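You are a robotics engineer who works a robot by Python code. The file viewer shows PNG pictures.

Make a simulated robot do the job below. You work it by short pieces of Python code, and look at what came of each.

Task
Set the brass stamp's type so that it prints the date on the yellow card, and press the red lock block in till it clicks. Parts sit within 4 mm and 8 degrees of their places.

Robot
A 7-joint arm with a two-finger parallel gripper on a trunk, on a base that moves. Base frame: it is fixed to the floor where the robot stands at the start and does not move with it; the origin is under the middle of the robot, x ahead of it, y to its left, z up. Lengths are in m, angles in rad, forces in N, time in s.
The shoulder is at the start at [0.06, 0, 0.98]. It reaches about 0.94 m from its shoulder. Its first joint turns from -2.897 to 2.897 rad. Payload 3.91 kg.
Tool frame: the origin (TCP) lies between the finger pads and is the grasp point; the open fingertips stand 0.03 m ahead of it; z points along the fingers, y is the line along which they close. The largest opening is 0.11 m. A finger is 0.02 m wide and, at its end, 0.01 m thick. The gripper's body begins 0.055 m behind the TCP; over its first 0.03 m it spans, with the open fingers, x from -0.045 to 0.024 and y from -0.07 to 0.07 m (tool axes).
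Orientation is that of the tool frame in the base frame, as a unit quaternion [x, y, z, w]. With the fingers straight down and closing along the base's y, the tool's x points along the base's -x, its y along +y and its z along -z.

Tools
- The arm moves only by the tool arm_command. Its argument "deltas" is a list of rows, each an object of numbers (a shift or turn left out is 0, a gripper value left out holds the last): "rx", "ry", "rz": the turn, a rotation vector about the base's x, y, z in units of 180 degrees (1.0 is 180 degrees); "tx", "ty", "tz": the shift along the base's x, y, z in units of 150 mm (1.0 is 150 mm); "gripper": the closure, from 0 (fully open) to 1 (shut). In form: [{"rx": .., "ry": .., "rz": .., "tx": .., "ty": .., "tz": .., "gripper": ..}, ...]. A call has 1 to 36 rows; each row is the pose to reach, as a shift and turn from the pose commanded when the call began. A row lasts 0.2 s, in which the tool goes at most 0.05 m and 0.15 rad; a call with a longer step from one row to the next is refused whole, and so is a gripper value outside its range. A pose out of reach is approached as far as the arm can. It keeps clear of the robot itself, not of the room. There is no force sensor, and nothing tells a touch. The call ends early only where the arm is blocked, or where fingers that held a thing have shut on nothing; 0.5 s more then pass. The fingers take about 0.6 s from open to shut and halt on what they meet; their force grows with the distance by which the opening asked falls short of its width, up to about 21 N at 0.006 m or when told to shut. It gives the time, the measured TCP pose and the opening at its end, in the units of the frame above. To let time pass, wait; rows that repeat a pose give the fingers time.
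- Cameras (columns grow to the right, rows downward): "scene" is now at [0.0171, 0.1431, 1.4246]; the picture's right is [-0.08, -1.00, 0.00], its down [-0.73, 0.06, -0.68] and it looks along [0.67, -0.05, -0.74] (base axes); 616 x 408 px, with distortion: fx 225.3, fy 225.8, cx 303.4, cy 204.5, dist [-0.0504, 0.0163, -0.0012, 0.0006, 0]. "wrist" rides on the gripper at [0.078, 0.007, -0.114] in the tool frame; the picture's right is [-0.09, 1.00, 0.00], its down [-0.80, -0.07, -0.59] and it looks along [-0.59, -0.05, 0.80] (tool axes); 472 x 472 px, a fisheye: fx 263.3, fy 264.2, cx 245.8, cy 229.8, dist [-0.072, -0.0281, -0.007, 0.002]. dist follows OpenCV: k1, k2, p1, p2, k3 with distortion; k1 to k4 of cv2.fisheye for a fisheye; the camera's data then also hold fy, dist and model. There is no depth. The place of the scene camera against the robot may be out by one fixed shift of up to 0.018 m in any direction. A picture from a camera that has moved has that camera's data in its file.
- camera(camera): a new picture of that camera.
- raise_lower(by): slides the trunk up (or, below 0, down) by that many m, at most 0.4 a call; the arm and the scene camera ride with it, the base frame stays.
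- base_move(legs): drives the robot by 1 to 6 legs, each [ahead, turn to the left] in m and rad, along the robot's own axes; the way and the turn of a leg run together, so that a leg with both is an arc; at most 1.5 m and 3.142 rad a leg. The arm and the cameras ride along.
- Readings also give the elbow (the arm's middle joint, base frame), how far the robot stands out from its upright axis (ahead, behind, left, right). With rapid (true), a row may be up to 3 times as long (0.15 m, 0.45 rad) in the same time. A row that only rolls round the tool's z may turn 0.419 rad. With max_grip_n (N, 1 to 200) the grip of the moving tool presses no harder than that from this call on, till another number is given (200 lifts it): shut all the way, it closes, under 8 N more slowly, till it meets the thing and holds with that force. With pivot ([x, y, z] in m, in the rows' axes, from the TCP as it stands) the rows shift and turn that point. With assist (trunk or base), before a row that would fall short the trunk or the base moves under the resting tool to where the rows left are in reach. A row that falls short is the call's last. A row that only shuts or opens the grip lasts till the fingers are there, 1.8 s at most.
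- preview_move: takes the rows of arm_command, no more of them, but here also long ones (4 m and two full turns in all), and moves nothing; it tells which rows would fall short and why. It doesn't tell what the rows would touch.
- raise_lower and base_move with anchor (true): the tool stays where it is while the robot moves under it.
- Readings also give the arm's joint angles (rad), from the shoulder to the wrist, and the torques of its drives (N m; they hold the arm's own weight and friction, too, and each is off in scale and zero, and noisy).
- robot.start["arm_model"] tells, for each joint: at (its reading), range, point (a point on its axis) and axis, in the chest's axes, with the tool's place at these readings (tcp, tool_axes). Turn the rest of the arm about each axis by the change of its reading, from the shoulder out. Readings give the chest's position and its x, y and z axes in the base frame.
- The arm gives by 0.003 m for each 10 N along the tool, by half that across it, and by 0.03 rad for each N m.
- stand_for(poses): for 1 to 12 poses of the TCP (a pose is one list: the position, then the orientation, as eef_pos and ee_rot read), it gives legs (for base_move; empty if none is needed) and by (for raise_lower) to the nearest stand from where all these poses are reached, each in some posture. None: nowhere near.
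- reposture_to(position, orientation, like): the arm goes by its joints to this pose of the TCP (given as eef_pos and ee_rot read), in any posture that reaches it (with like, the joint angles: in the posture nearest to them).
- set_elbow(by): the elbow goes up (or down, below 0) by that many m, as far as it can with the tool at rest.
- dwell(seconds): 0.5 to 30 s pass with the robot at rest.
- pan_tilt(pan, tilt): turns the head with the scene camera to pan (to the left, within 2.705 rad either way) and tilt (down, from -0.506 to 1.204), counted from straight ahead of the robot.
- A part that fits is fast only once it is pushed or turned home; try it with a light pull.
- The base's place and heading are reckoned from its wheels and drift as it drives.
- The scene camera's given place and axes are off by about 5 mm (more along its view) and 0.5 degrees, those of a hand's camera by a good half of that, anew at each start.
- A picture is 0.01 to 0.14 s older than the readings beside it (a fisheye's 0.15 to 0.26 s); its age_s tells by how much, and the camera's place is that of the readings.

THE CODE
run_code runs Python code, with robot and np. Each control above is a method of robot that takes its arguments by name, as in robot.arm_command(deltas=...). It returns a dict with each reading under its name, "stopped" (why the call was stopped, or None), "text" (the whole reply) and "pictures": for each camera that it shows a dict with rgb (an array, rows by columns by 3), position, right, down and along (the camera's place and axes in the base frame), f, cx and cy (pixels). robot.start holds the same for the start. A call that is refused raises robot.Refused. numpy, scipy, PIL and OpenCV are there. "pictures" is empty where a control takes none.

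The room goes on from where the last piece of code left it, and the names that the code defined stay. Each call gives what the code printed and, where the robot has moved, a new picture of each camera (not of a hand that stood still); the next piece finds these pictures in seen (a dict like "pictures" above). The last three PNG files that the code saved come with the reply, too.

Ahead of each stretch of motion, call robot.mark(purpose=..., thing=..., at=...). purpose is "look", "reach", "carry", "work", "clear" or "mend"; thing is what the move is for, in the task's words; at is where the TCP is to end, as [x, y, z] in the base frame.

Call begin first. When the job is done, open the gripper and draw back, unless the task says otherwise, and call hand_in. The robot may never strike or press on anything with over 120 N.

Request:
begin()

```text
The code runs in /workdir/runs/start0.
t: 0.0
eef_pos: [0.2944, 0.3641, 1.0896]
ee_rot: [0.0, 1.0, 0.0, 0.0]
opening: 0.1099
joint angles: [-0.85, 0.126, 0.162, 1.716, -0.021, 1.302, 1.018]
joint torques: [0.28, -11.55, -0.34, -6.92, 0.16, 0.04, 0.07]
elbow: [0.111, 0.0675, 1.3517]
trunk travel left (down, up): [-0.425, 0.185]
robot x, y, heading: [-0.002, -0.0009, 0.001]
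stands out: [0.348, 0.25, 0.433, 0.258]
chest position: [-0.0004, 0.0004, 0.9798]
chest axes: [[1.0, 0.0, 0.0], [0.0, 1.0, -0.0002], [0.0, 0.0002, 1.0]]
head pan, tilt: [-0.077, 0.827]
at 0 s; pictures: scene, wrist
```

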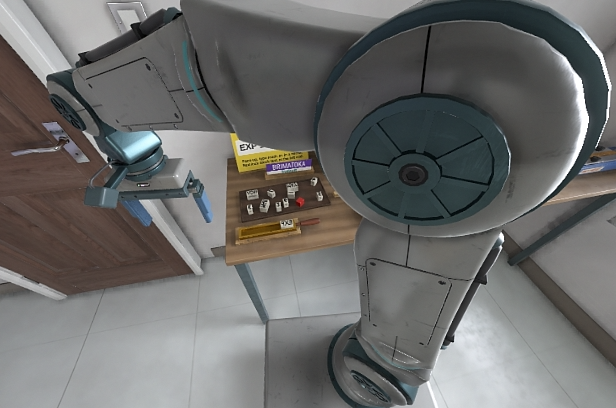

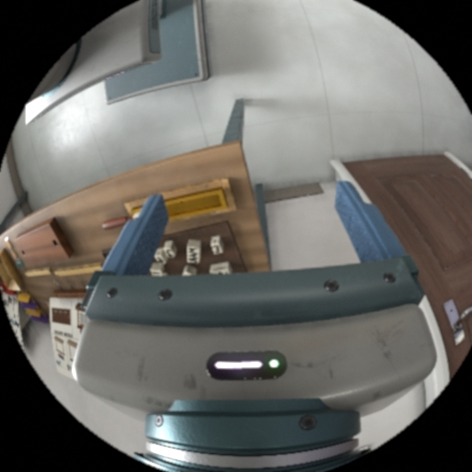

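```python
from PIL import Image
import cv2
s=robot.start
for k,v in s.items():
    if k!='pictures': print(k, v)
for c,p in s['pictures'].items():
    print(c,{k:v for k,v in p.items() if k!='rgb'})
def crop(p,box,scale,name):
    im=Image.fromarray(p['rgb'] if isinstance(p,dict) else p).crop(box)
    im=im.resize((int(im.width*scale),int(im.height*scale)),Image.BICUBIC); im.save(name)
crop(s['pictures']['scene'],(210,120,370,280),6,'a.png')
crop(s['pictures']['wrist'],(0,130,280,400),4,'b.png')
```

```text
stopped None
text t: 0.0
eef_pos: [0.2944, 0.3641, 1.0896]
ee_rot: [0.0, 1.0, 0.0, 0.0]
opening: 0.1099
joint angles: [-0.85, 0.126, 0.162, 1.716, -0.021, 1.302, 1.018]
joint torques: [0.28, -11.55, -0.34, -6.92, 0.16, 0.04, 0.07]
elbow: [0.111, 0.0675, 1.3517]
trunk travel left (down, up): [-0.425, 0.185]
robot x, y, heading: [-0.002, -0.0009, 0.001]
stands out: [0.348, 0.25, 0.433, 0.258]
chest position: [-0.0004, 0.0004, 0.9798]
chest axes: [[1.0, 0.0, 0.0], [0.0, 1.0, -0.0002], [0.0, 0.0002, 1.0]]
head pan, tilt: [-0.077, 0.827]
t 0.0
eef_pos [0.2944, 0.3641, 1.0896]
ee_rot [0.0, 1.0, 0.0, 0.0]
opening 0.1099
joint angles [-0.85, 0.126, 0.162, 1.716, -0.021, 1.302, 1.018]
joint torques [0.28, -11.55, -0.34, -6.92, 0.16, 0.04, 0.07]
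elbow [0.111, 0.0675, 1.3517]
trunk travel left (down, up) [-0.425, 0.185]
robot x, y, heading [-0.002, -0.0009, 0.001]
stands out [0.348, 0.25, 0.433, 0.258]
chest position [-0.0004, 0.0004, 0.9798]
chest axes [[1.0, 0.0, 0.0], [0.0, 1.0, -0.0002], [0.0, 0.0002, 1.0]]
head pan, tilt [-0.077, 0.827]
arm_model {'at': [-0.85085, 0.12584, 0.16162, 1.71479, -0.02094, 1.30271, 1.01665], 'range': [[-2.86234, 2.86234], [-1.46608, 2.05949], [-2.56563, 2.56563], [0.03491, 2.56563], [-2.86234, 2.86234], [-2.00713, 2.00713], [-3.00197, 3.00197]], 'point': [[0.06, -0.0001, -0.1599], [0.06, -0.0002, 0.0001], [0.0694, 0.0106, 0.1132], [0.1113, 0.0674, 0.3724], [0.174, 0.1674, 0.3792], [0.2948, 0.3625, 0.3161], [0.2948, 0.3625, 0.2461]], 'axis': [[0.0, 0.0002, -1.0], [-0.7518, 0.6594, 0.0001], [0.0827, 0.0942, 0.9921], [-0.8472, 0.5308, 0.0203], [0.5074, 0.82, -0.2649], [-0.8503, 0.5262, 0.0001], [0.0, 0.0001, -1.0]], 'slides': [False, False, False, False, False, False, False], 'tcp': [0.2948, 0.3626, 0.1111], 'tool_axes': [[-1.0, 0.0001, 0.0], [0.0001, 1.0, 0.0001], [0.0, 0.0001, -1.0]]}
scene {'position': array([0.0171, 0.1431, 1.4246]), 'right': array([-7.670e-02, -9.971e-01,  2.000e-04]), 'down': array([-0.7341,  0.0563, -0.6767]), 'along': array([ 0.6747, -0.052 , -0.7363]), 'f': 225.3, 'cx': 303.4, 'cy': 204.5, 'fy': 225.8, 'dist': array([-0.0504,  0.0163, -0.0012,  0.0006,  0.    ]), 'model': 'radial', 'age_s': 0.03}
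wrist {'position': array([0.2161, 0.3709, 1.204 ]), 'right': array([ 0.087 ,  0.9962, -0.0015]), 'down': array([ 0.801 , -0.069 ,  0.5947]), 'along': array([ 0.5923, -0.0529, -0.8039]), 'f': 263.3, 'cx': 245.8, 'cy': 229.8, 'fy': 264.2, 'dist': array([-0.072 , -0.0281, -0.007 ,  0.002 ]), 'model': 'fisheye', 'age_s': 0.206}
at 0 s; pictures: a.png, b.png
```

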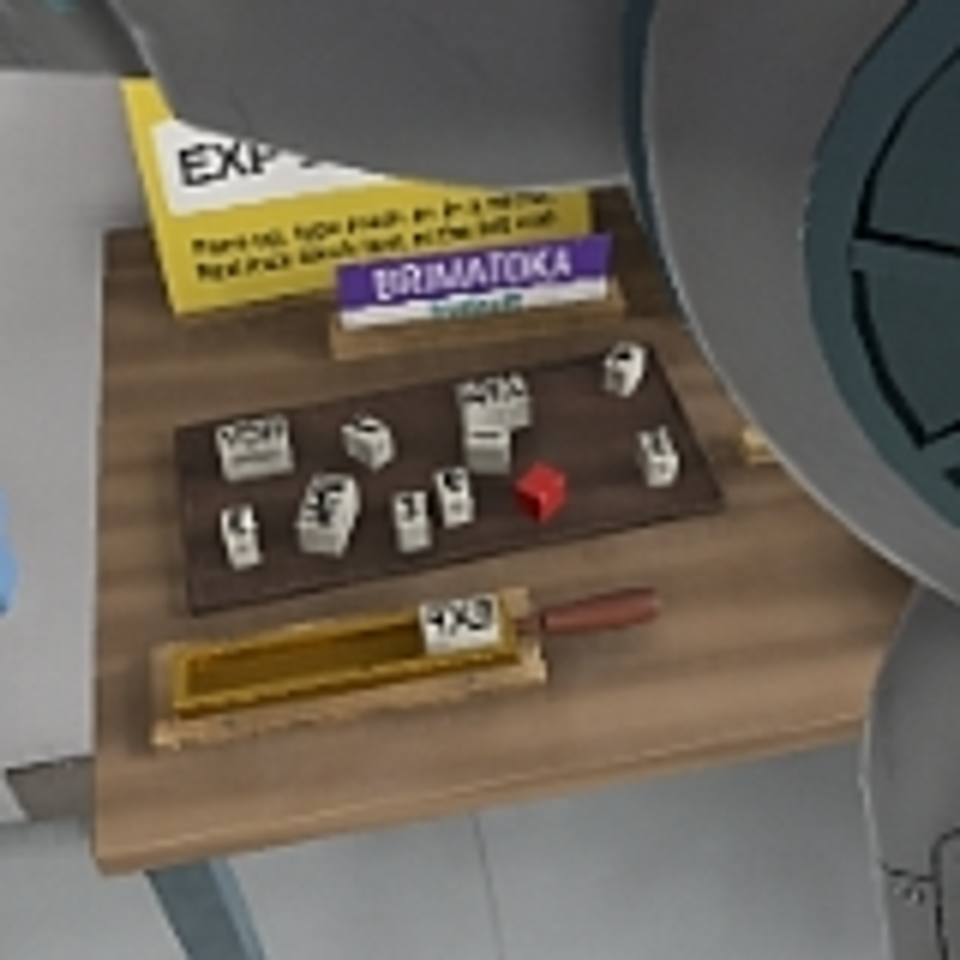

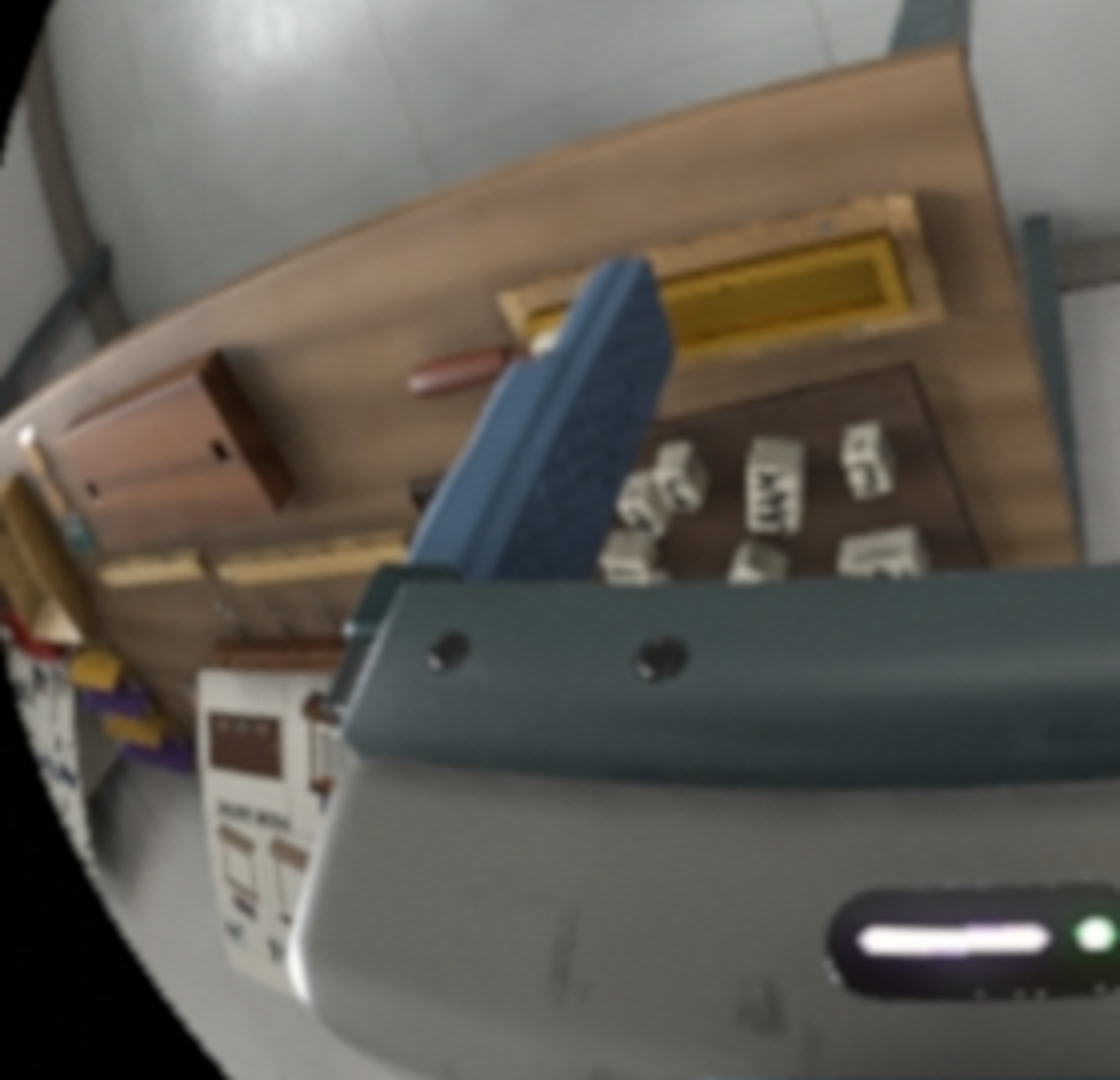

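```python
from scipy.spatial.transform import Rotation as Rot
def KD(p):
    return np.array([[p['f'],0,p['cx']],[0,p.get('fy',p['f']),p['cy']],[0,0,1.]]), np.array(p['dist'],float)
def camR(p):
    R=np.array([p['right'],p['down'],p['along']],float).T
    u,_,vt=np.linalg.svd(R); return u@vt
def ray(p,uv):
    K,D=KD(p); pts=np.array(uv,float).reshape(-1,1,2)
    if p['model']=='fisheye': n=cv2.fisheye.undistortPoints(pts,K,D)
    else: n=cv2.undistortPointsIter(pts,K,D,None,None,(3,50,1e-9))
    n=n.reshape(-1,2); d=np.c_[n,np.ones(len(n))]@camR(p).T
    d/=np.linalg.norm(d,axis=1)[:,None]
    return d if np.ndim(uv)>1 else d[0]
def proj(p,X):
    K,D=KD(p); X=np.array(X,float); c=(X.reshape(-1,3)-p['position'])@camR(p)
    if p['model']=='fisheye':
        r=np.hypot(c[:,0],c[:,1]); th=np.arctan2(r,c[:,2]); td=th*(1+D[0]*th**2+D[1]*th**4+D[2]*th**6+D[3]*th**8)
        uv=np.c_[K[0,0]*td*c[:,0]/(r+1e-12)+K[0,2],K[1,1]*td*c[:,1]/(r+1e-12)+K[1,2]]
    else:
        x=c[:,0]/c[:,2];y=c[:,1]/c[:,2];r2=x*x+y*y;f=1+D[0]*r2+D[1]*r2*r2+D[4]*r2**3
        xd=x*f+2*D[2]*x*y+D[3]*(r2+2*x*x); yd=y*f+D[2]*(r2+2*y*y)+2*D[3]*x*y
        uv=np.c_[K[0,0]*xd+K[0,2],K[1,1]*yd+K[1,2]]
    return uv if X.ndim>1 else uv[0]
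def onz(p,uv,z):
    d=ray(p,uv); t=(z-p['position'][2])/d[...,2]
    return p['position']+d*(t[...,None] if np.ndim(uv)>1 else t)
def tri(obs):
    A=np.zeros((3,3));b=np.zeros(3)
    for p,uv in obs:
        d=ray(p,uv);M=np.eye(3)-np.outer(d,d);A+=M;b+=M@p['position']
    X=np.linalg.solve(A,b)
    return X,[np.round(proj(p,X)-uv,1) for p,uv in obs]
S0=s['pictures']['scene'];W0=s['pictures']['wrist']
sa=lambda x,y:(210+x/6-.5,120+y/6-.5)
wb=lambda x,y:(x/4-.5,130+y/4-.5)
np.set_printoptions(precision=4,suppress=True)
for n,a,b in [('table corner',(95,858),(962,42)),('mat corner',(192,612),(912,365)),('handle end',(660,602),(412,382)),('cradle',(155,728),(912,197)),('digit',(238,520),(868,475))]:
    print(n,tri([(S0,sa(*a)),(W0,wb(*b))]))
```

```text
table corner (array([0.3338, 0.3469, 0.8416]), [array([-2.1,  3.2]), array([-3.3,  6.2])])
mat corner (array([0.4788, 0.3136, 0.8378]), [array([-0.8,  3.7]), array([-1.2,  7.1])])
handle end (array([0.4675, 0.0565, 0.8347]), [array([-0.4,  4. ]), array([-0.7,  6.5])])
cradle (array([0.393 , 0.3228, 0.8534]), [array([-1.9,  4.3]), array([-3.1,  8.6])])
digit (array([0.529 , 0.2887, 0.8524]), [array([-0.4,  4.1]), array([-0.6,  7.7])])
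at 0 s; pictures: none, as the robot has not moved
```

```python
for n,a in [('card bl',(172,312)),('card br',(592,240)),('mat fl',(175,430)),('mat fr',(650,345)),('mat nr',(722,508)),('mat nl',(192,612)),('edge',(860,725)),('corner',(95,858)),('farcorner',(105,232)),('slotL',(185,678)),('EXP',(460,620))]:
    print(n,onz(S0,sa(*a),0.835))
from scipy.spatial.transform import Slerp
cmd={'p':np.array(s['eef_pos']),'R':Rot.from_quat(s['ee_rot']),'g':0.0}
DOWN=Rot.from_quat([0,1,0,0])
def ori(yaw,tilt=0):
    return Rot.from_euler('z',yaw,degrees=True)*Rot.from_euler('y',-tilt,degrees=True)*DOWN
def row(p,R,g):
    d=(np.array(p)-cmd['p'])/0.15; rv=(R*cmd['R'].inv()).as_rotvec()/np.pi
    return dict(tx=float(d[0]),ty=float(d[1]),tz=float(d[2]),rx=float(rv[0]),ry=float(rv[1]),rz=float(rv[2]),gripper=float(np.clip(g,0,1)))
def seg(p0,R0,g0,p1,R1,g1,v=0.03,w=0.11,n=None):
    p0=np.array(p0,float);p1=np.array(p1,float)
    if n is None: n=max(2,int(np.ceil(max(np.linalg.norm(p1-p0)/v,(R1*R0.inv()).magnitude()/w))))
    sl=Slerp([0,1],Rot.concatenate([R0,R1]));out=[]
    for i in range(1,n+1):
        t=i/n; t=0.5*t+0.5*(3*t*t-2*t**3)
        out.append((p0+(p1-p0)*t,sl(min(t,1)),g0+(g1-g0)*t))
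    return out
log=[]
def run(path,**kw):
    r=robot.arm_command(deltas=[row(*q) for q in path],**kw)
    cmd['p'],cmd['R'],cmd['g']=np.array(path[-1][0],float),path[-1][1],path[-1][2]
    log.append(r)
    print('stopped',r['stopped'],'t',r['t'],'pos',r['eef_pos'],'err mm',np.round((np.array(r['eef_pos'])-cmd['p'])*1000,1),'rot err deg',np.round(np.degrees((Rot.from_quat(r['ee_rot'])*cmd['R'].inv()).as_rotvec()),2),'open',r['opening'])
    return r
def to(p,R=None,g=None,**kw):
    return seg(cmd['p'],cmd['R'],cmd['g'],p,cmd['R'] if R is None else R,cmd['g'] if g is None else g,**kw)
path=to([0.47,0.20,1.05],ori(10,30),0)
print(len(path),robot.preview_move(deltas=[row(*q) for q in path])['text'])
```

```text
card bl [0.762 0.356 0.835]
card br [0.8208 0.0604 0.835 ]
mat fl [0.644  0.3399 0.835 ]
mat fr [0.7018 0.0324 0.835 ]
mat nr [0.5518 0.0075 0.835 ]
mat nl [0.4964 0.3134 0.835 ]
edge [ 0.3949 -0.0403  0.835 ]
corner [0.3474 0.3446 0.835 ]
farcorner [0.8597 0.417  0.835 ]
slotL [0.4515 0.3124 0.835 ]
EXP [0.4797 0.1646 0.835 ]
9 every row is in reach
at 0 s; pictures: scene, wrist
```

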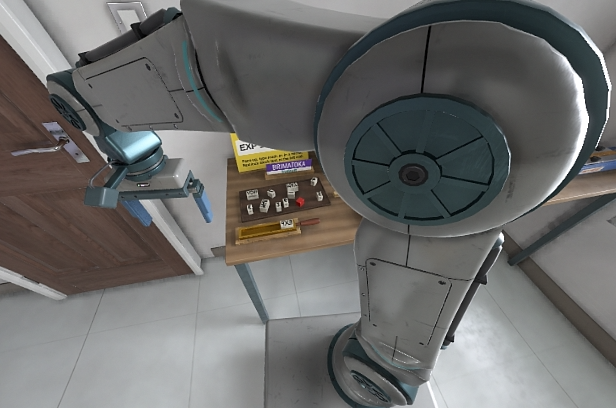

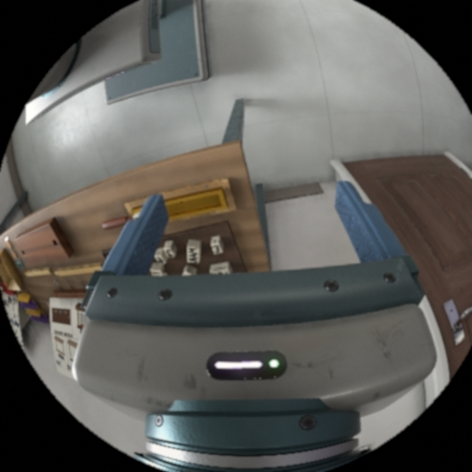

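```python
tgt=[0.49,0.18,1.05]
robot.mark(purpose="look",thing="yellow card and type",at=tgt)
r=run(to(tgt,ori(8,29),0,v=0.035))
W1=robot.camera(camera='wrist')['pictures']['wrist']; S1=robot.camera(camera='scene')['pictures']['scene']
def avg(cam,n=8):
    ps=[robot.camera(camera=cam)['pictures'][cam] for _ in range(n)]
    p=dict(ps[-1]); p['f32']=np.mean([q['rgb'].astype(np.float32) for q in ps],0); p['rgb']=np.clip(p['f32']+.5,0,255).astype(np.uint8); return p
Image.fromarray(W1['rgb']).crop((90,0,400,300)).resize((1240,1200),Image.BICUBIC).rotate(180).save('a.png')
print(r['text'])
```

```text
stopped None t 2.1 pos [0.4899, 0.1788, 1.0531] err mm [-0.1 -1.2  3.1] rot err deg [ 0.07  0.1  -0.04] open 0.1099
t: 2.1
eef_pos: [0.4899, 0.1788, 1.0531]
ee_rot: [-0.067, 0.966, 0.018, 0.249]
opening: 0.1099
joint angles: [-0.546, 0.012, -0.086, 2.037, -0.26, 0.625, 0.497]
joint torques: [0.09, -8.78, -0.31, -6.65, -0.14, -0.54, 0.02]
elbow: [0.0993, 0.0219, 1.3584]
joints allow a turn about the tool's z of: [2.443, -3.491]
trunk travel left (down, up): [-0.425, 0.185]
robot x, y, heading: [-0.002, -0.0009, 0.001]
stands out: [0.521, 0.25, 0.258, 0.258]
chest position: [-0.0005, 0.0004, 0.9798]
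chest axes: [[1.0, 0.0, 0.0001], [0.0, 1.0, -0.0002], [-0.0001, 0.0002, 1.0]]
head pan, tilt: [-0.077, 0.827]
at 2 s; pictures: scene, wrist, a.png
```

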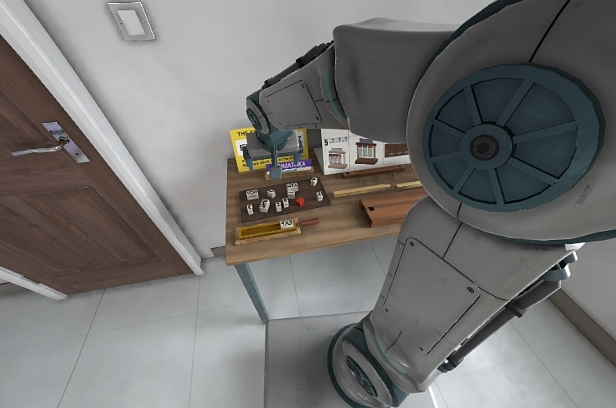

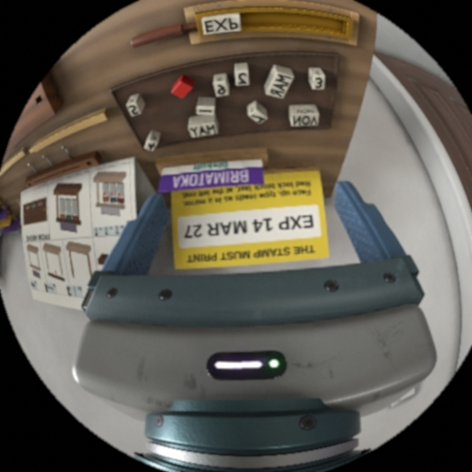

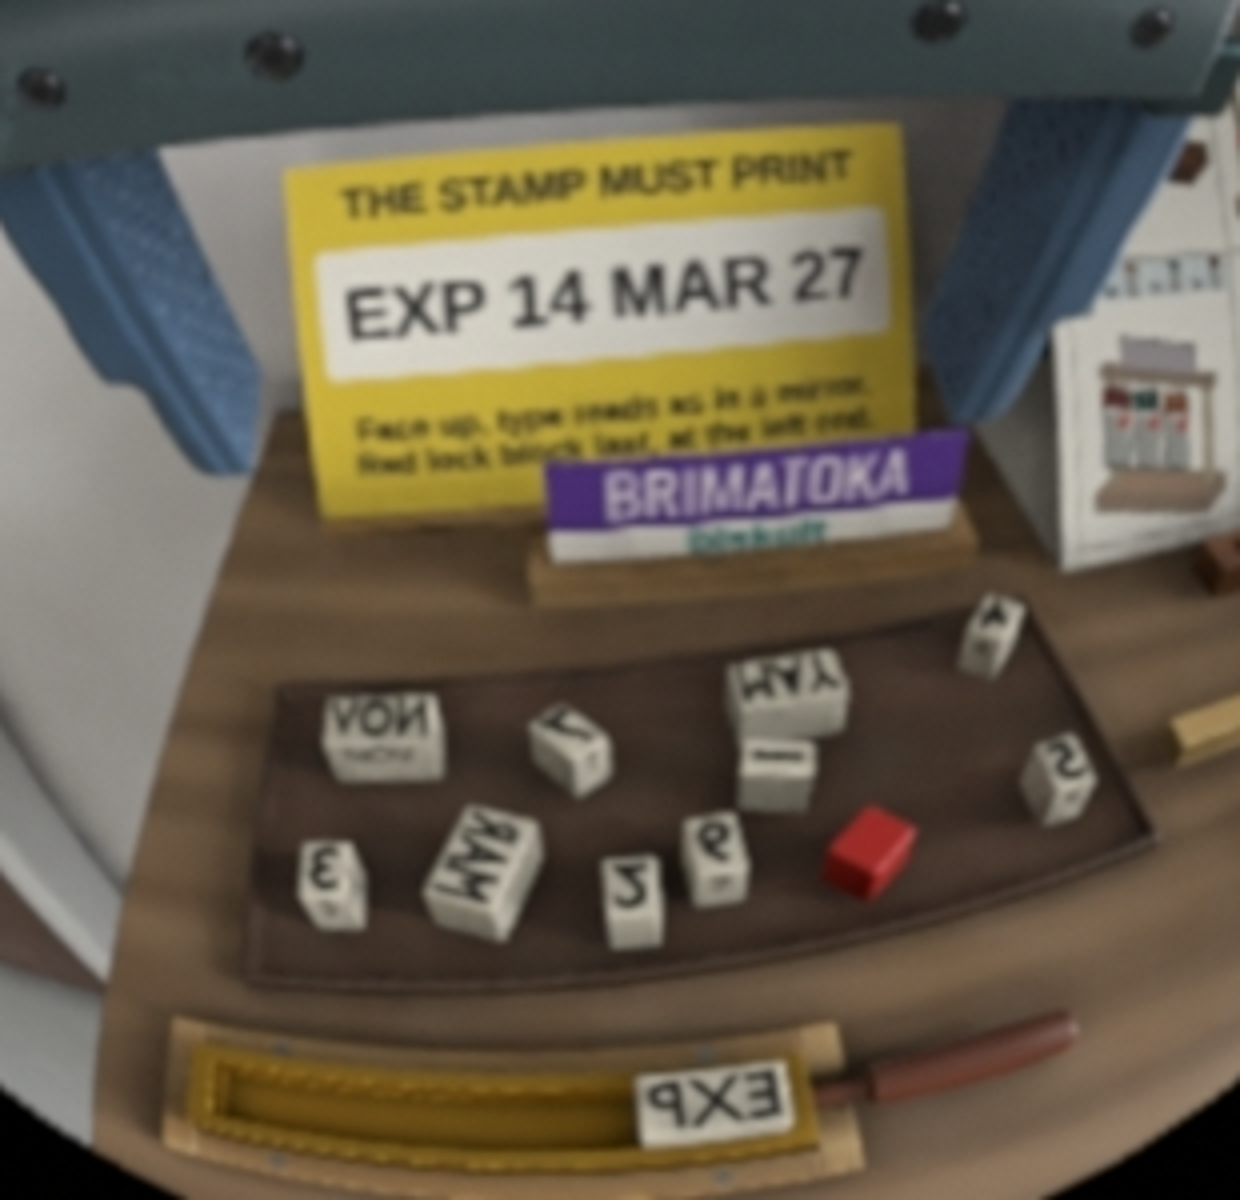

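```python
W1=avg('wrist',8); S1=avg('scene',4)
print({k:v for k,v in W1.items() if k not in('rgb','f32')})
w1=lambda x,y:(90+(1240-x)/4-.5,(1200-y)/4-.5)
for n,a,b,c in [('mat corner',(192,612),(912,365),(246,980)),('handle end',(660,602),(412,382),(1078,1025)),('cradle near',(155,728),(912,197),(166,1142)),('cradle far',(152,648),(943,318),(174,1020)),('3 top',(238,520),(868,475),(326,866)),('MAR top',(326,503),(772,505),(480,856))]:
    X,e=tri([(W0,wb(*b)),(W1,w1(*c))]); print(n,X,e, 'scene resid',proj(S0,X)-sa(*a))
YAW=10.5
def axes(yaw):
    a=np.radians(yaw); return np.array([np.cos(a),np.sin(a),0]),np.array([-np.sin(a),np.cos(a),0])
def ortho(p,c,z,w,h,res,yaw=0,name=None,grid=0.01,sharp=0):
    ex,ey=axes(yaw); W=int(round(w/res));H=int(round(h/res))
    jj,ii=np.meshgrid(np.arange(W),np.arange(H))
    X=np.array([c[0],c[1],z])+((H/2-ii)*res)[...,None]*ex+((W/2-jj)*res)[...,None]*ey
    uv=proj(p,X.reshape(-1,3)).reshape(H,W,2).astype(np.float32)
    src=p.get('f32',p['rgb'].astype(np.float32))
    if sharp: src=src+sharp*(src-cv2.GaussianBlur(src,(0,0),1.2))
    im=np.clip(cv2.remap(src,uv[...,0],uv[...,1],cv2.INTER_CUBIC),0,255).astype(np.uint8)
    if name: Image.fromarray(im).save(name)
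    f=lambda x,y:np.array([c[0],c[1],z])+(H/2-y)*res*ex+(W/2-x)*res*ey
    return im,f
im,f1=ortho(W1,(0.54,0.18),0.86,0.36,0.30,0.0003,YAW,'a.png',sharp=1.5)
im,fs=ortho(S1,(0.54,0.18),0.86,0.36,0.30,0.0003,YAW,'b.png')
```

```text
{'position': array([0.3669, 0.1691, 1.1138]), 'right': array([-0.0614,  0.9971,  0.0442]), 'down': array([ 0.4183, -0.0145,  0.9082]), 'along': array([ 0.9062,  0.0742, -0.4163]), 'f': 263.3, 'cx': 245.8, 'cy': 229.8, 'fy': 264.2, 'dist': array([-0.072 , -0.0281, -0.007 ,  0.002 ]), 'model': 'fisheye', 'age_s': 0.196}
mat corner [0.4928 0.3128 0.8002] [array([0.6, 1.2]), array([-0.6, -1.6])] scene resid [2.1052 7.1233]
handle end [0.4723 0.0426 0.8056] [array([0.6, 0.6]), array([-0.8, -0.6])] scene resid [3.0022 7.8605]
cradle near [0.4036 0.3239 0.8046] [array([0.5, 0.8]), array([-0.5, -0.8])] scene resid [1.7098 9.8657]
cradle far [0.4633 0.3308 0.8074] [array([0.5, 1. ]), array([-0.5, -1.2])] scene resid [2.0602 7.2755]
3 top [0.5381 0.2867 0.8236] [array([0.4, 1.2]), array([-0.5, -1.6])] scene resid [1.9195 7.5684]
MAR top [0.55   0.2361 0.8263] [array([0.2, 0.6]), array([-0.3, -0.8])] scene resid [1.7552 6.507 ]
at 2 s; pictures: a.png, b.png
```

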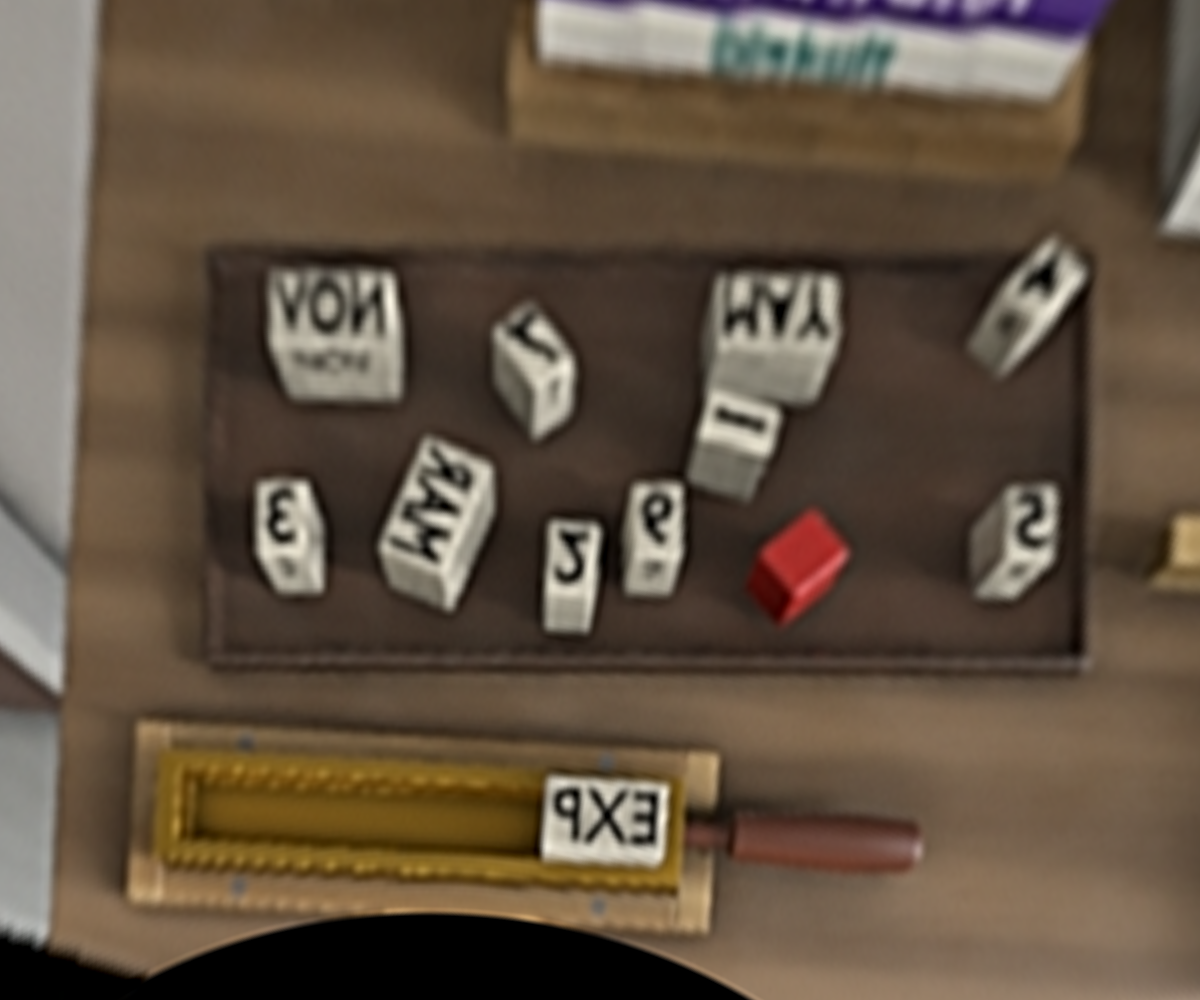

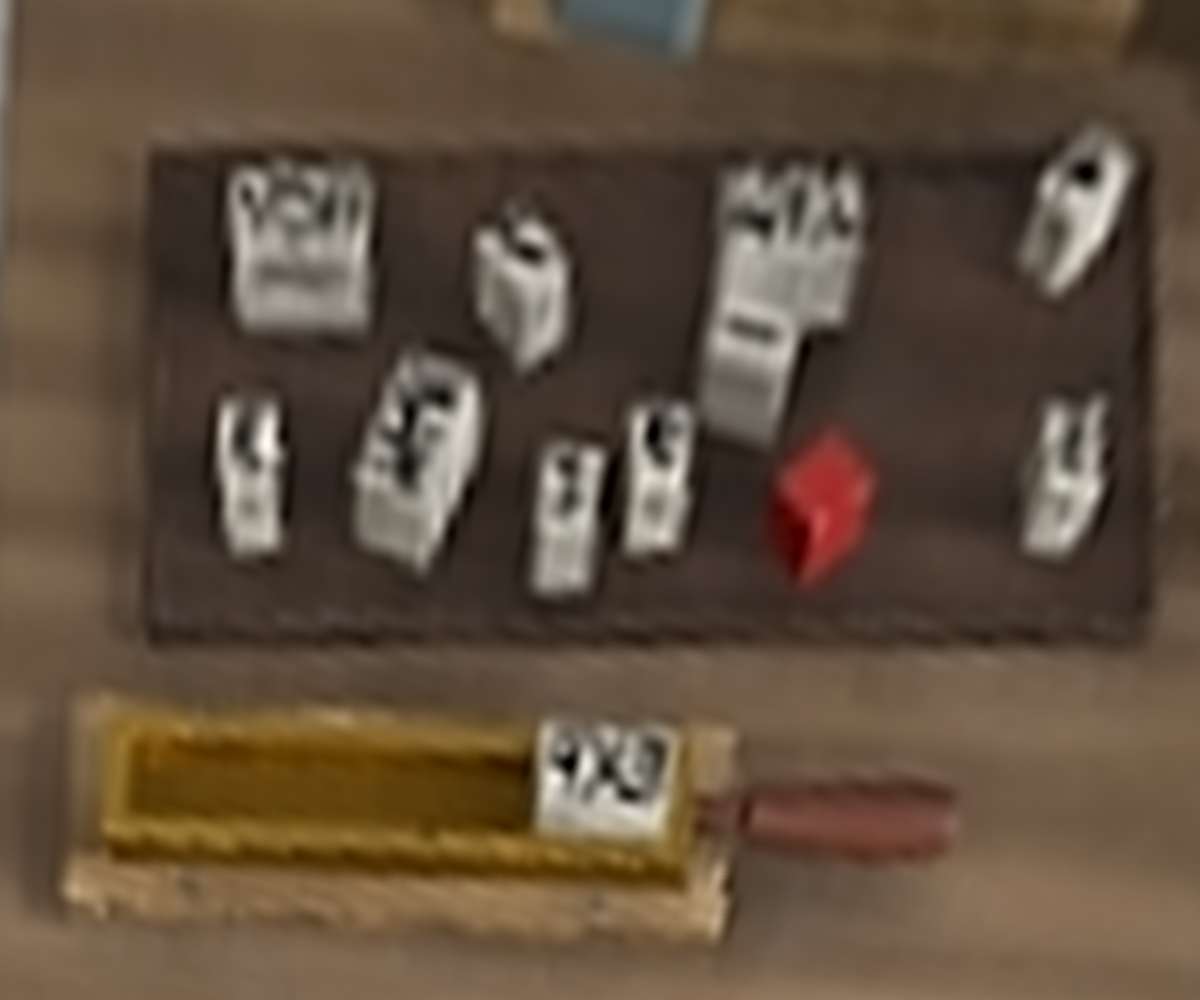

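```python
def zoom(p,X,half=22,sc=12,sharp=1.5,rot=True):
    uv=proj(p,X); src=p.get('f32',p['rgb'].astype(np.float32))
    if sharp: src=src+sharp*(src-cv2.GaussianBlur(src,(0,0),1.2))
    n=2*half*sc; g=(np.arange(n)-n/2)/sc*(-1 if rot else 1)
    mx,my=np.meshgrid(uv[0]+g,uv[1]+g)
    return np.clip(cv2.remap(src,mx.astype(np.float32),my.astype(np.float32),cv2.INTER_LANCZOS4),0,255).astype(np.uint8)
tops={'1':(778,755),'4':(997,613),'MAR':(480,856),'2a':(630,884),'2b':(1066,757),'7':(566,728),'red':(872,843),'9':(714,838),'MAY':(787,678),'NOV':(382,713),'3':(326,866),'EXP':(715,1098)}
P={k:onz(W1,w1(*v),0.826) for k,v in tops.items()}
for k in P: print(k,P[k])
Image.fromarray(np.vstack([np.hstack([zoom(W1,P[k]-[0,0,.008],18,11) for k in ks]) for ks in (['1','2a','2b'],['4','7','red'])])).save('a.png')
Image.fromarray(zoom(W0,P['1']-[0,0,.008],24,14,1.0)).save('b.png')
```

```text
1 [0.5992 0.1397 0.826 ]
4 [0.6666 0.0459 0.826 ]
MAR [0.5516 0.2367 0.826 ]
2a [0.5431 0.188  0.826 ]
2b [0.5848 0.0355 0.826 ]
7 [0.6125 0.2144 0.826 ]
red [0.5569 0.1105 0.826 ]
9 [0.5625 0.1619 0.826 ]
MAY [0.6378 0.1345 0.826 ]
NOV [0.6142 0.2832 0.826 ]
3 [0.5393 0.287  0.826 ]
EXP [0.4591 0.1601 0.826 ]
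at 2 s; pictures: a.png, b.png
```

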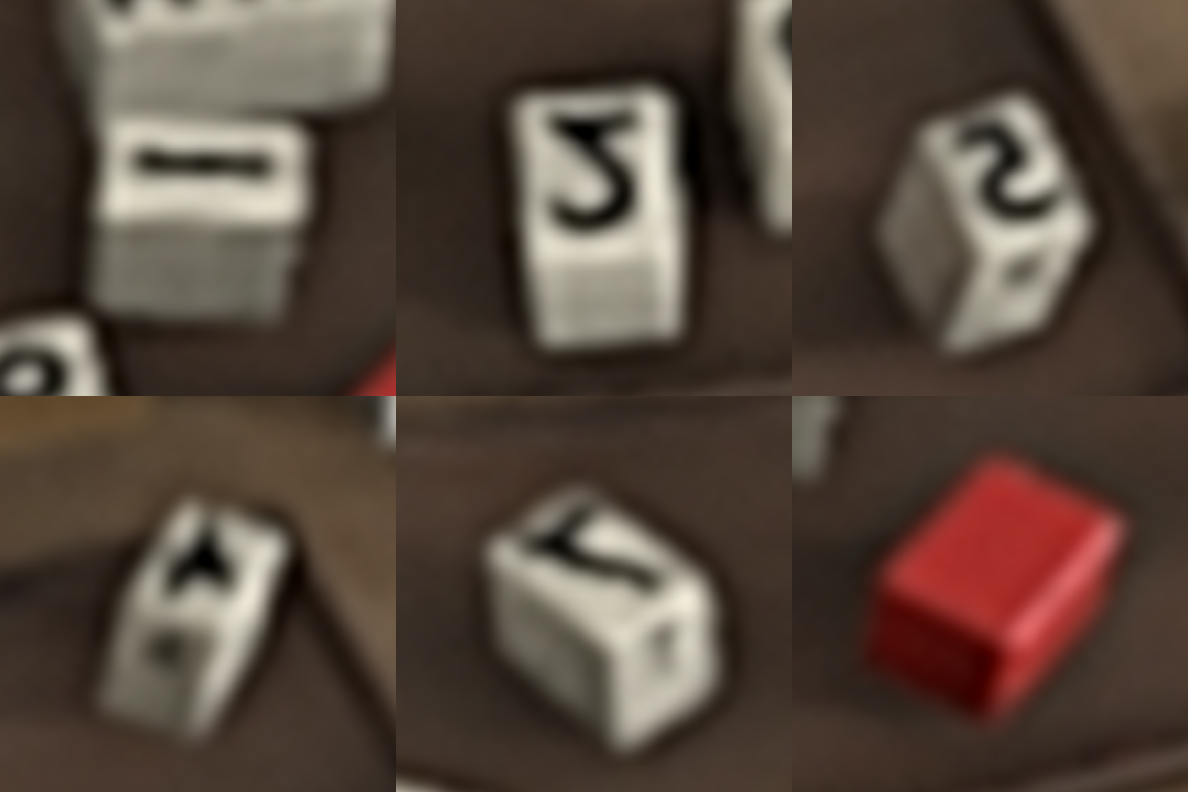

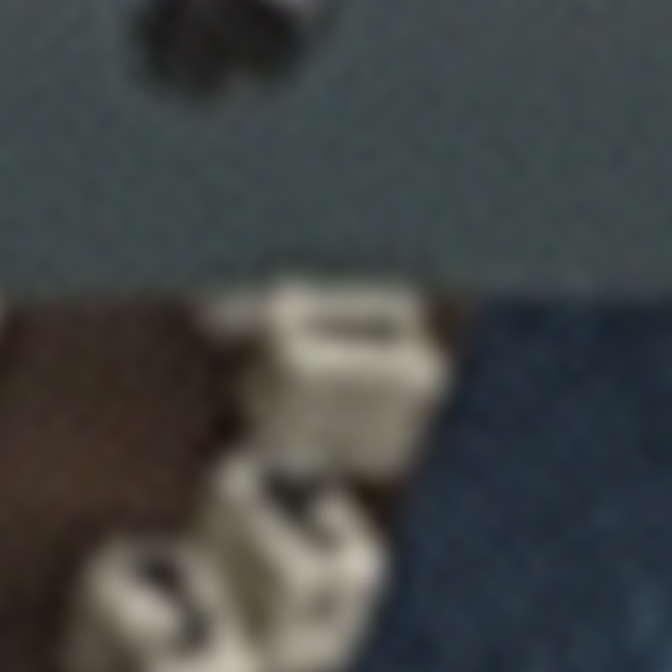

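```python
Rt=Rot.from_quat(s['ee_rot']).as_matrix()
C_t=Rt.T@(W0['position']-np.array(s['eef_pos'])); C_R=Rt.T@camR(W0)
print(C_t,C_R)
Rt1=Rot.from_quat(r['ee_rot']).as_matrix(); print(Rt1.T@(W1['position']-np.array(r['eef_pos'])), Rt1.T@camR(W1))
def camat(p,R):
    M=R.as_matrix(); Q=M@C_R
    d={k:W0[k] for k in('f','fy','cx','cy','dist','model')}; d.update(position=np.array(p)+M@C_t,right=Q[:,0],down=Q[:,1],along=Q[:,2]); return d
slotL=onz(W1,w1(215,1090),0.815); print(slotL)
for p,y in [((0.56,0.205,0.895),-35),((0.54,0.205,0.905),-25),((0.54,0.21,0.91),-20)]:
    c=camat(p,ori(y)); v=c['position']-P['1']; print(p,y,proj(c,[P['1'],P['EXP'],slotL,P['2a']]).round(0).tolist(), v@[.087,.996,0]/np.linalg.norm(v))
```

```text
[ 0.0783  0.0068 -0.1144] [[-0.087  -0.801  -0.5923]
 [ 0.9962 -0.069  -0.0529]
 [ 0.0015 -0.5947  0.804 ]]
[ 0.0785  0.0075 -0.1127] [[-0.0883 -0.8001 -0.5934]
 [ 0.9961 -0.071  -0.0525]
 [-0.0001 -0.5957  0.8032]]
[0.4374 0.3076 0.815 ]
(0.56, 0.205, 0.895) -35 [[219.0, 243.0], [118.0, 119.0], [246.0, -12.0], [215.0, 167.0]] 0.44707711238628095
(0.54, 0.205, 0.905) -25 [[218.0, 246.0], [144.0, 113.0], [295.0, 9.0], [230.0, 177.0]] 0.36634565498731136
(0.54, 0.21, 0.91) -20 [[207.0, 242.0], [146.0, 107.0], [303.0, 16.0], [224.0, 175.0]] 0.3540912244759102
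at 2 s; pictures: none, as the robot has not moved
```

```python
views=[dict(n='W0',pic=W0,p=np.array(s['eef_pos']),q=s['ee_rot'],cp=np.array(s['eef_pos']),cR=DOWN,j=s['joint angles'],ch=s['chest position'],op=s['opening']),
       dict(n='W1',pic=W1,p=np.array(r['eef_pos']),q=r['ee_rot'],cp=cmd['p'].copy(),cR=cmd['R'],j=r['joint angles'],ch=r['chest position'],op=r['opening'])]
def snap(n):
    a=robot.camera(camera='wrist'); a=robot.camera(camera='wrist'); p=avg('wrist',6); q=robot.camera(camera='wrist')
    if 'eef_pos' not in q: q=log[-1]
    views.append(dict(n=n,pic=p,p=np.array(q['eef_pos']),q=q['ee_rot'],cp=cmd['p'].copy(),cR=cmd['R'],j=q['joint angles'],ch=q['chest position'],op=q['opening'],tq=q['joint torques']))
    M=Rot.from_quat(q['ee_rot']).as_matrix()
    print(n,'t',q['t'],'cam in read tool',M.T@(p['position']-q['eef_pos']),'cam in cmd tool',cmd['R'].inv().apply(p['position']-cmd['p']))
    return p
G=lambda w:1-w/0.11
tgt=[0.55,0.205,0.90]
robot.mark(purpose="reach",thing="type 1",at=[0.599,0.14,0.845])
r=run(to(tgt,ori(-28),G(0.08),v=0.035))
W2=snap('W2')
Image.fromarray(np.vstack([np.hstack([zoom(W2,P[k]-[0,0,.008],28,7) for k in ks]) for ks in (['1','2a','9'],['MAR','7','red'])])).save('a.png')
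im,f2=ortho(W2,(0.53,0.2),0.826,0.33,0.30,0.0003,YAW,'b.png',sharp=1.5)
```

```text
stopped None t 4.3 pos [0.5494, 0.2034, 0.902] err mm [-0.6 -1.6  2. ] rot err deg [ 0.11 -0.03 -0.02] open 0.079
W2 t 4.3 cam in read tool [ 0.0785  0.0086 -0.1134] cam in cmd tool [ 0.0782  0.0067 -0.1155]
at 4 s; pictures: scene, wrist, a.png, b.png
```

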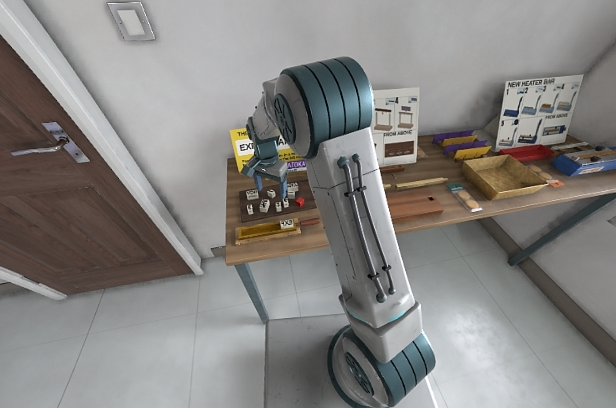

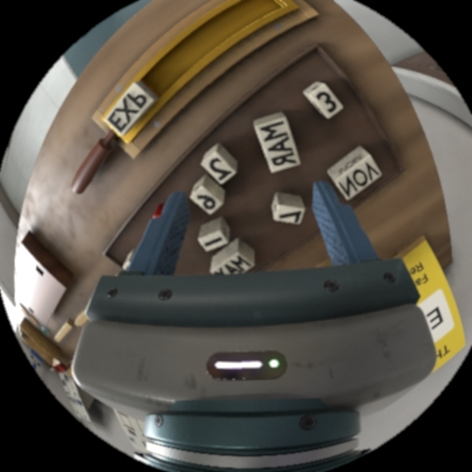

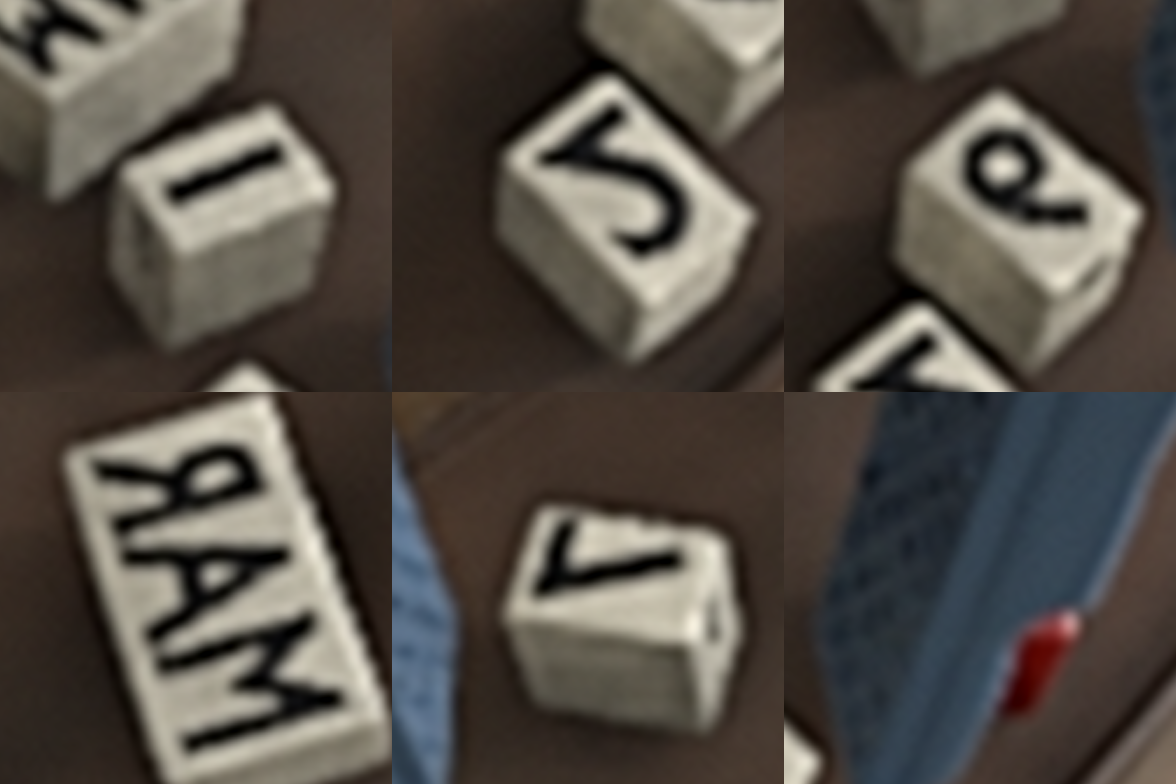

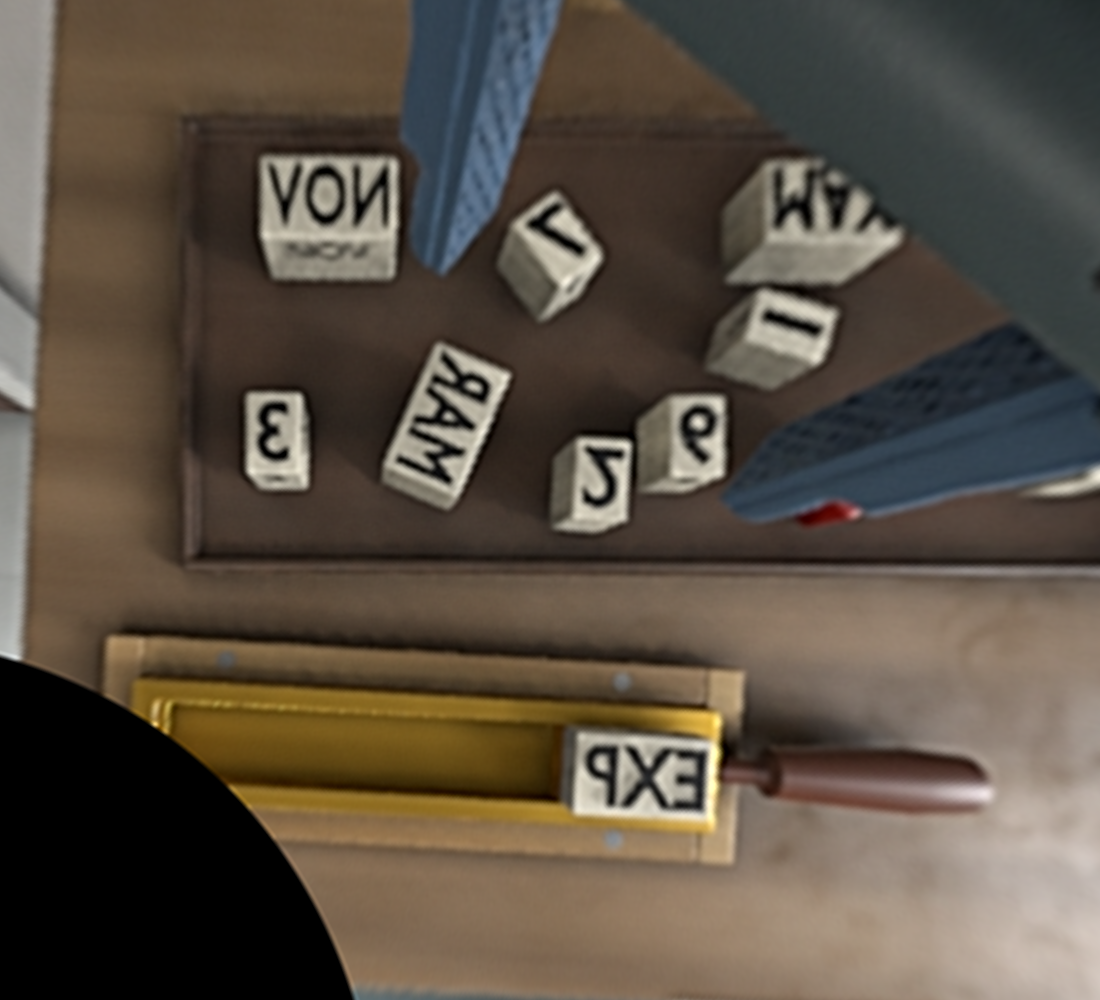

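```python
def zpix(p,uv,half=22,sc=12,sharp=1.0):
    src=p.get('f32',p['rgb'].astype(np.float32))
    if sharp: src=src+sharp*(src-cv2.GaussianBlur(src,(0,0),1.2))
    hx,hy=(half,half) if np.isscalar(half) else half
    mx,my=np.meshgrid(uv[0]-hx+np.arange(2*hx*sc)/sc,uv[1]-hy+np.arange(2*hy*sc)/sc)
    return np.clip(cv2.remap(src,mx.astype(np.float32),my.astype(np.float32),cv2.INTER_LANCZOS4),0,255).astype(np.uint8)
ct=camat([0,0,0],Rot.identity())
def fing(im,uv0,half,sc,op):
    im=im.copy()
    for sg in(-1,1):
        for x in(-.01,.01):
            for z in (0.03,0,-0.03):
                q=(proj(ct,[x,sg*op/2,z])-np.array(uv0)+half)*sc; cv2.circle(im,(int(q[0]),int(q[1])),3,(255,0,0) if x>0 else (0,255,0),-1)
    return im
A=np.hstack([fing(zpix(W1,c,50,6),c,50,6,.1099) for c in[(140,230),(360,220)]])
B=np.hstack([fing(zpix(W2,c,50,6),c,50,6,.079) for c in[(165,230),(338,220)]])
Image.fromarray(np.vstack([A,B])).save('a.png')
```

```text
at 4 s; pictures: a.png
```

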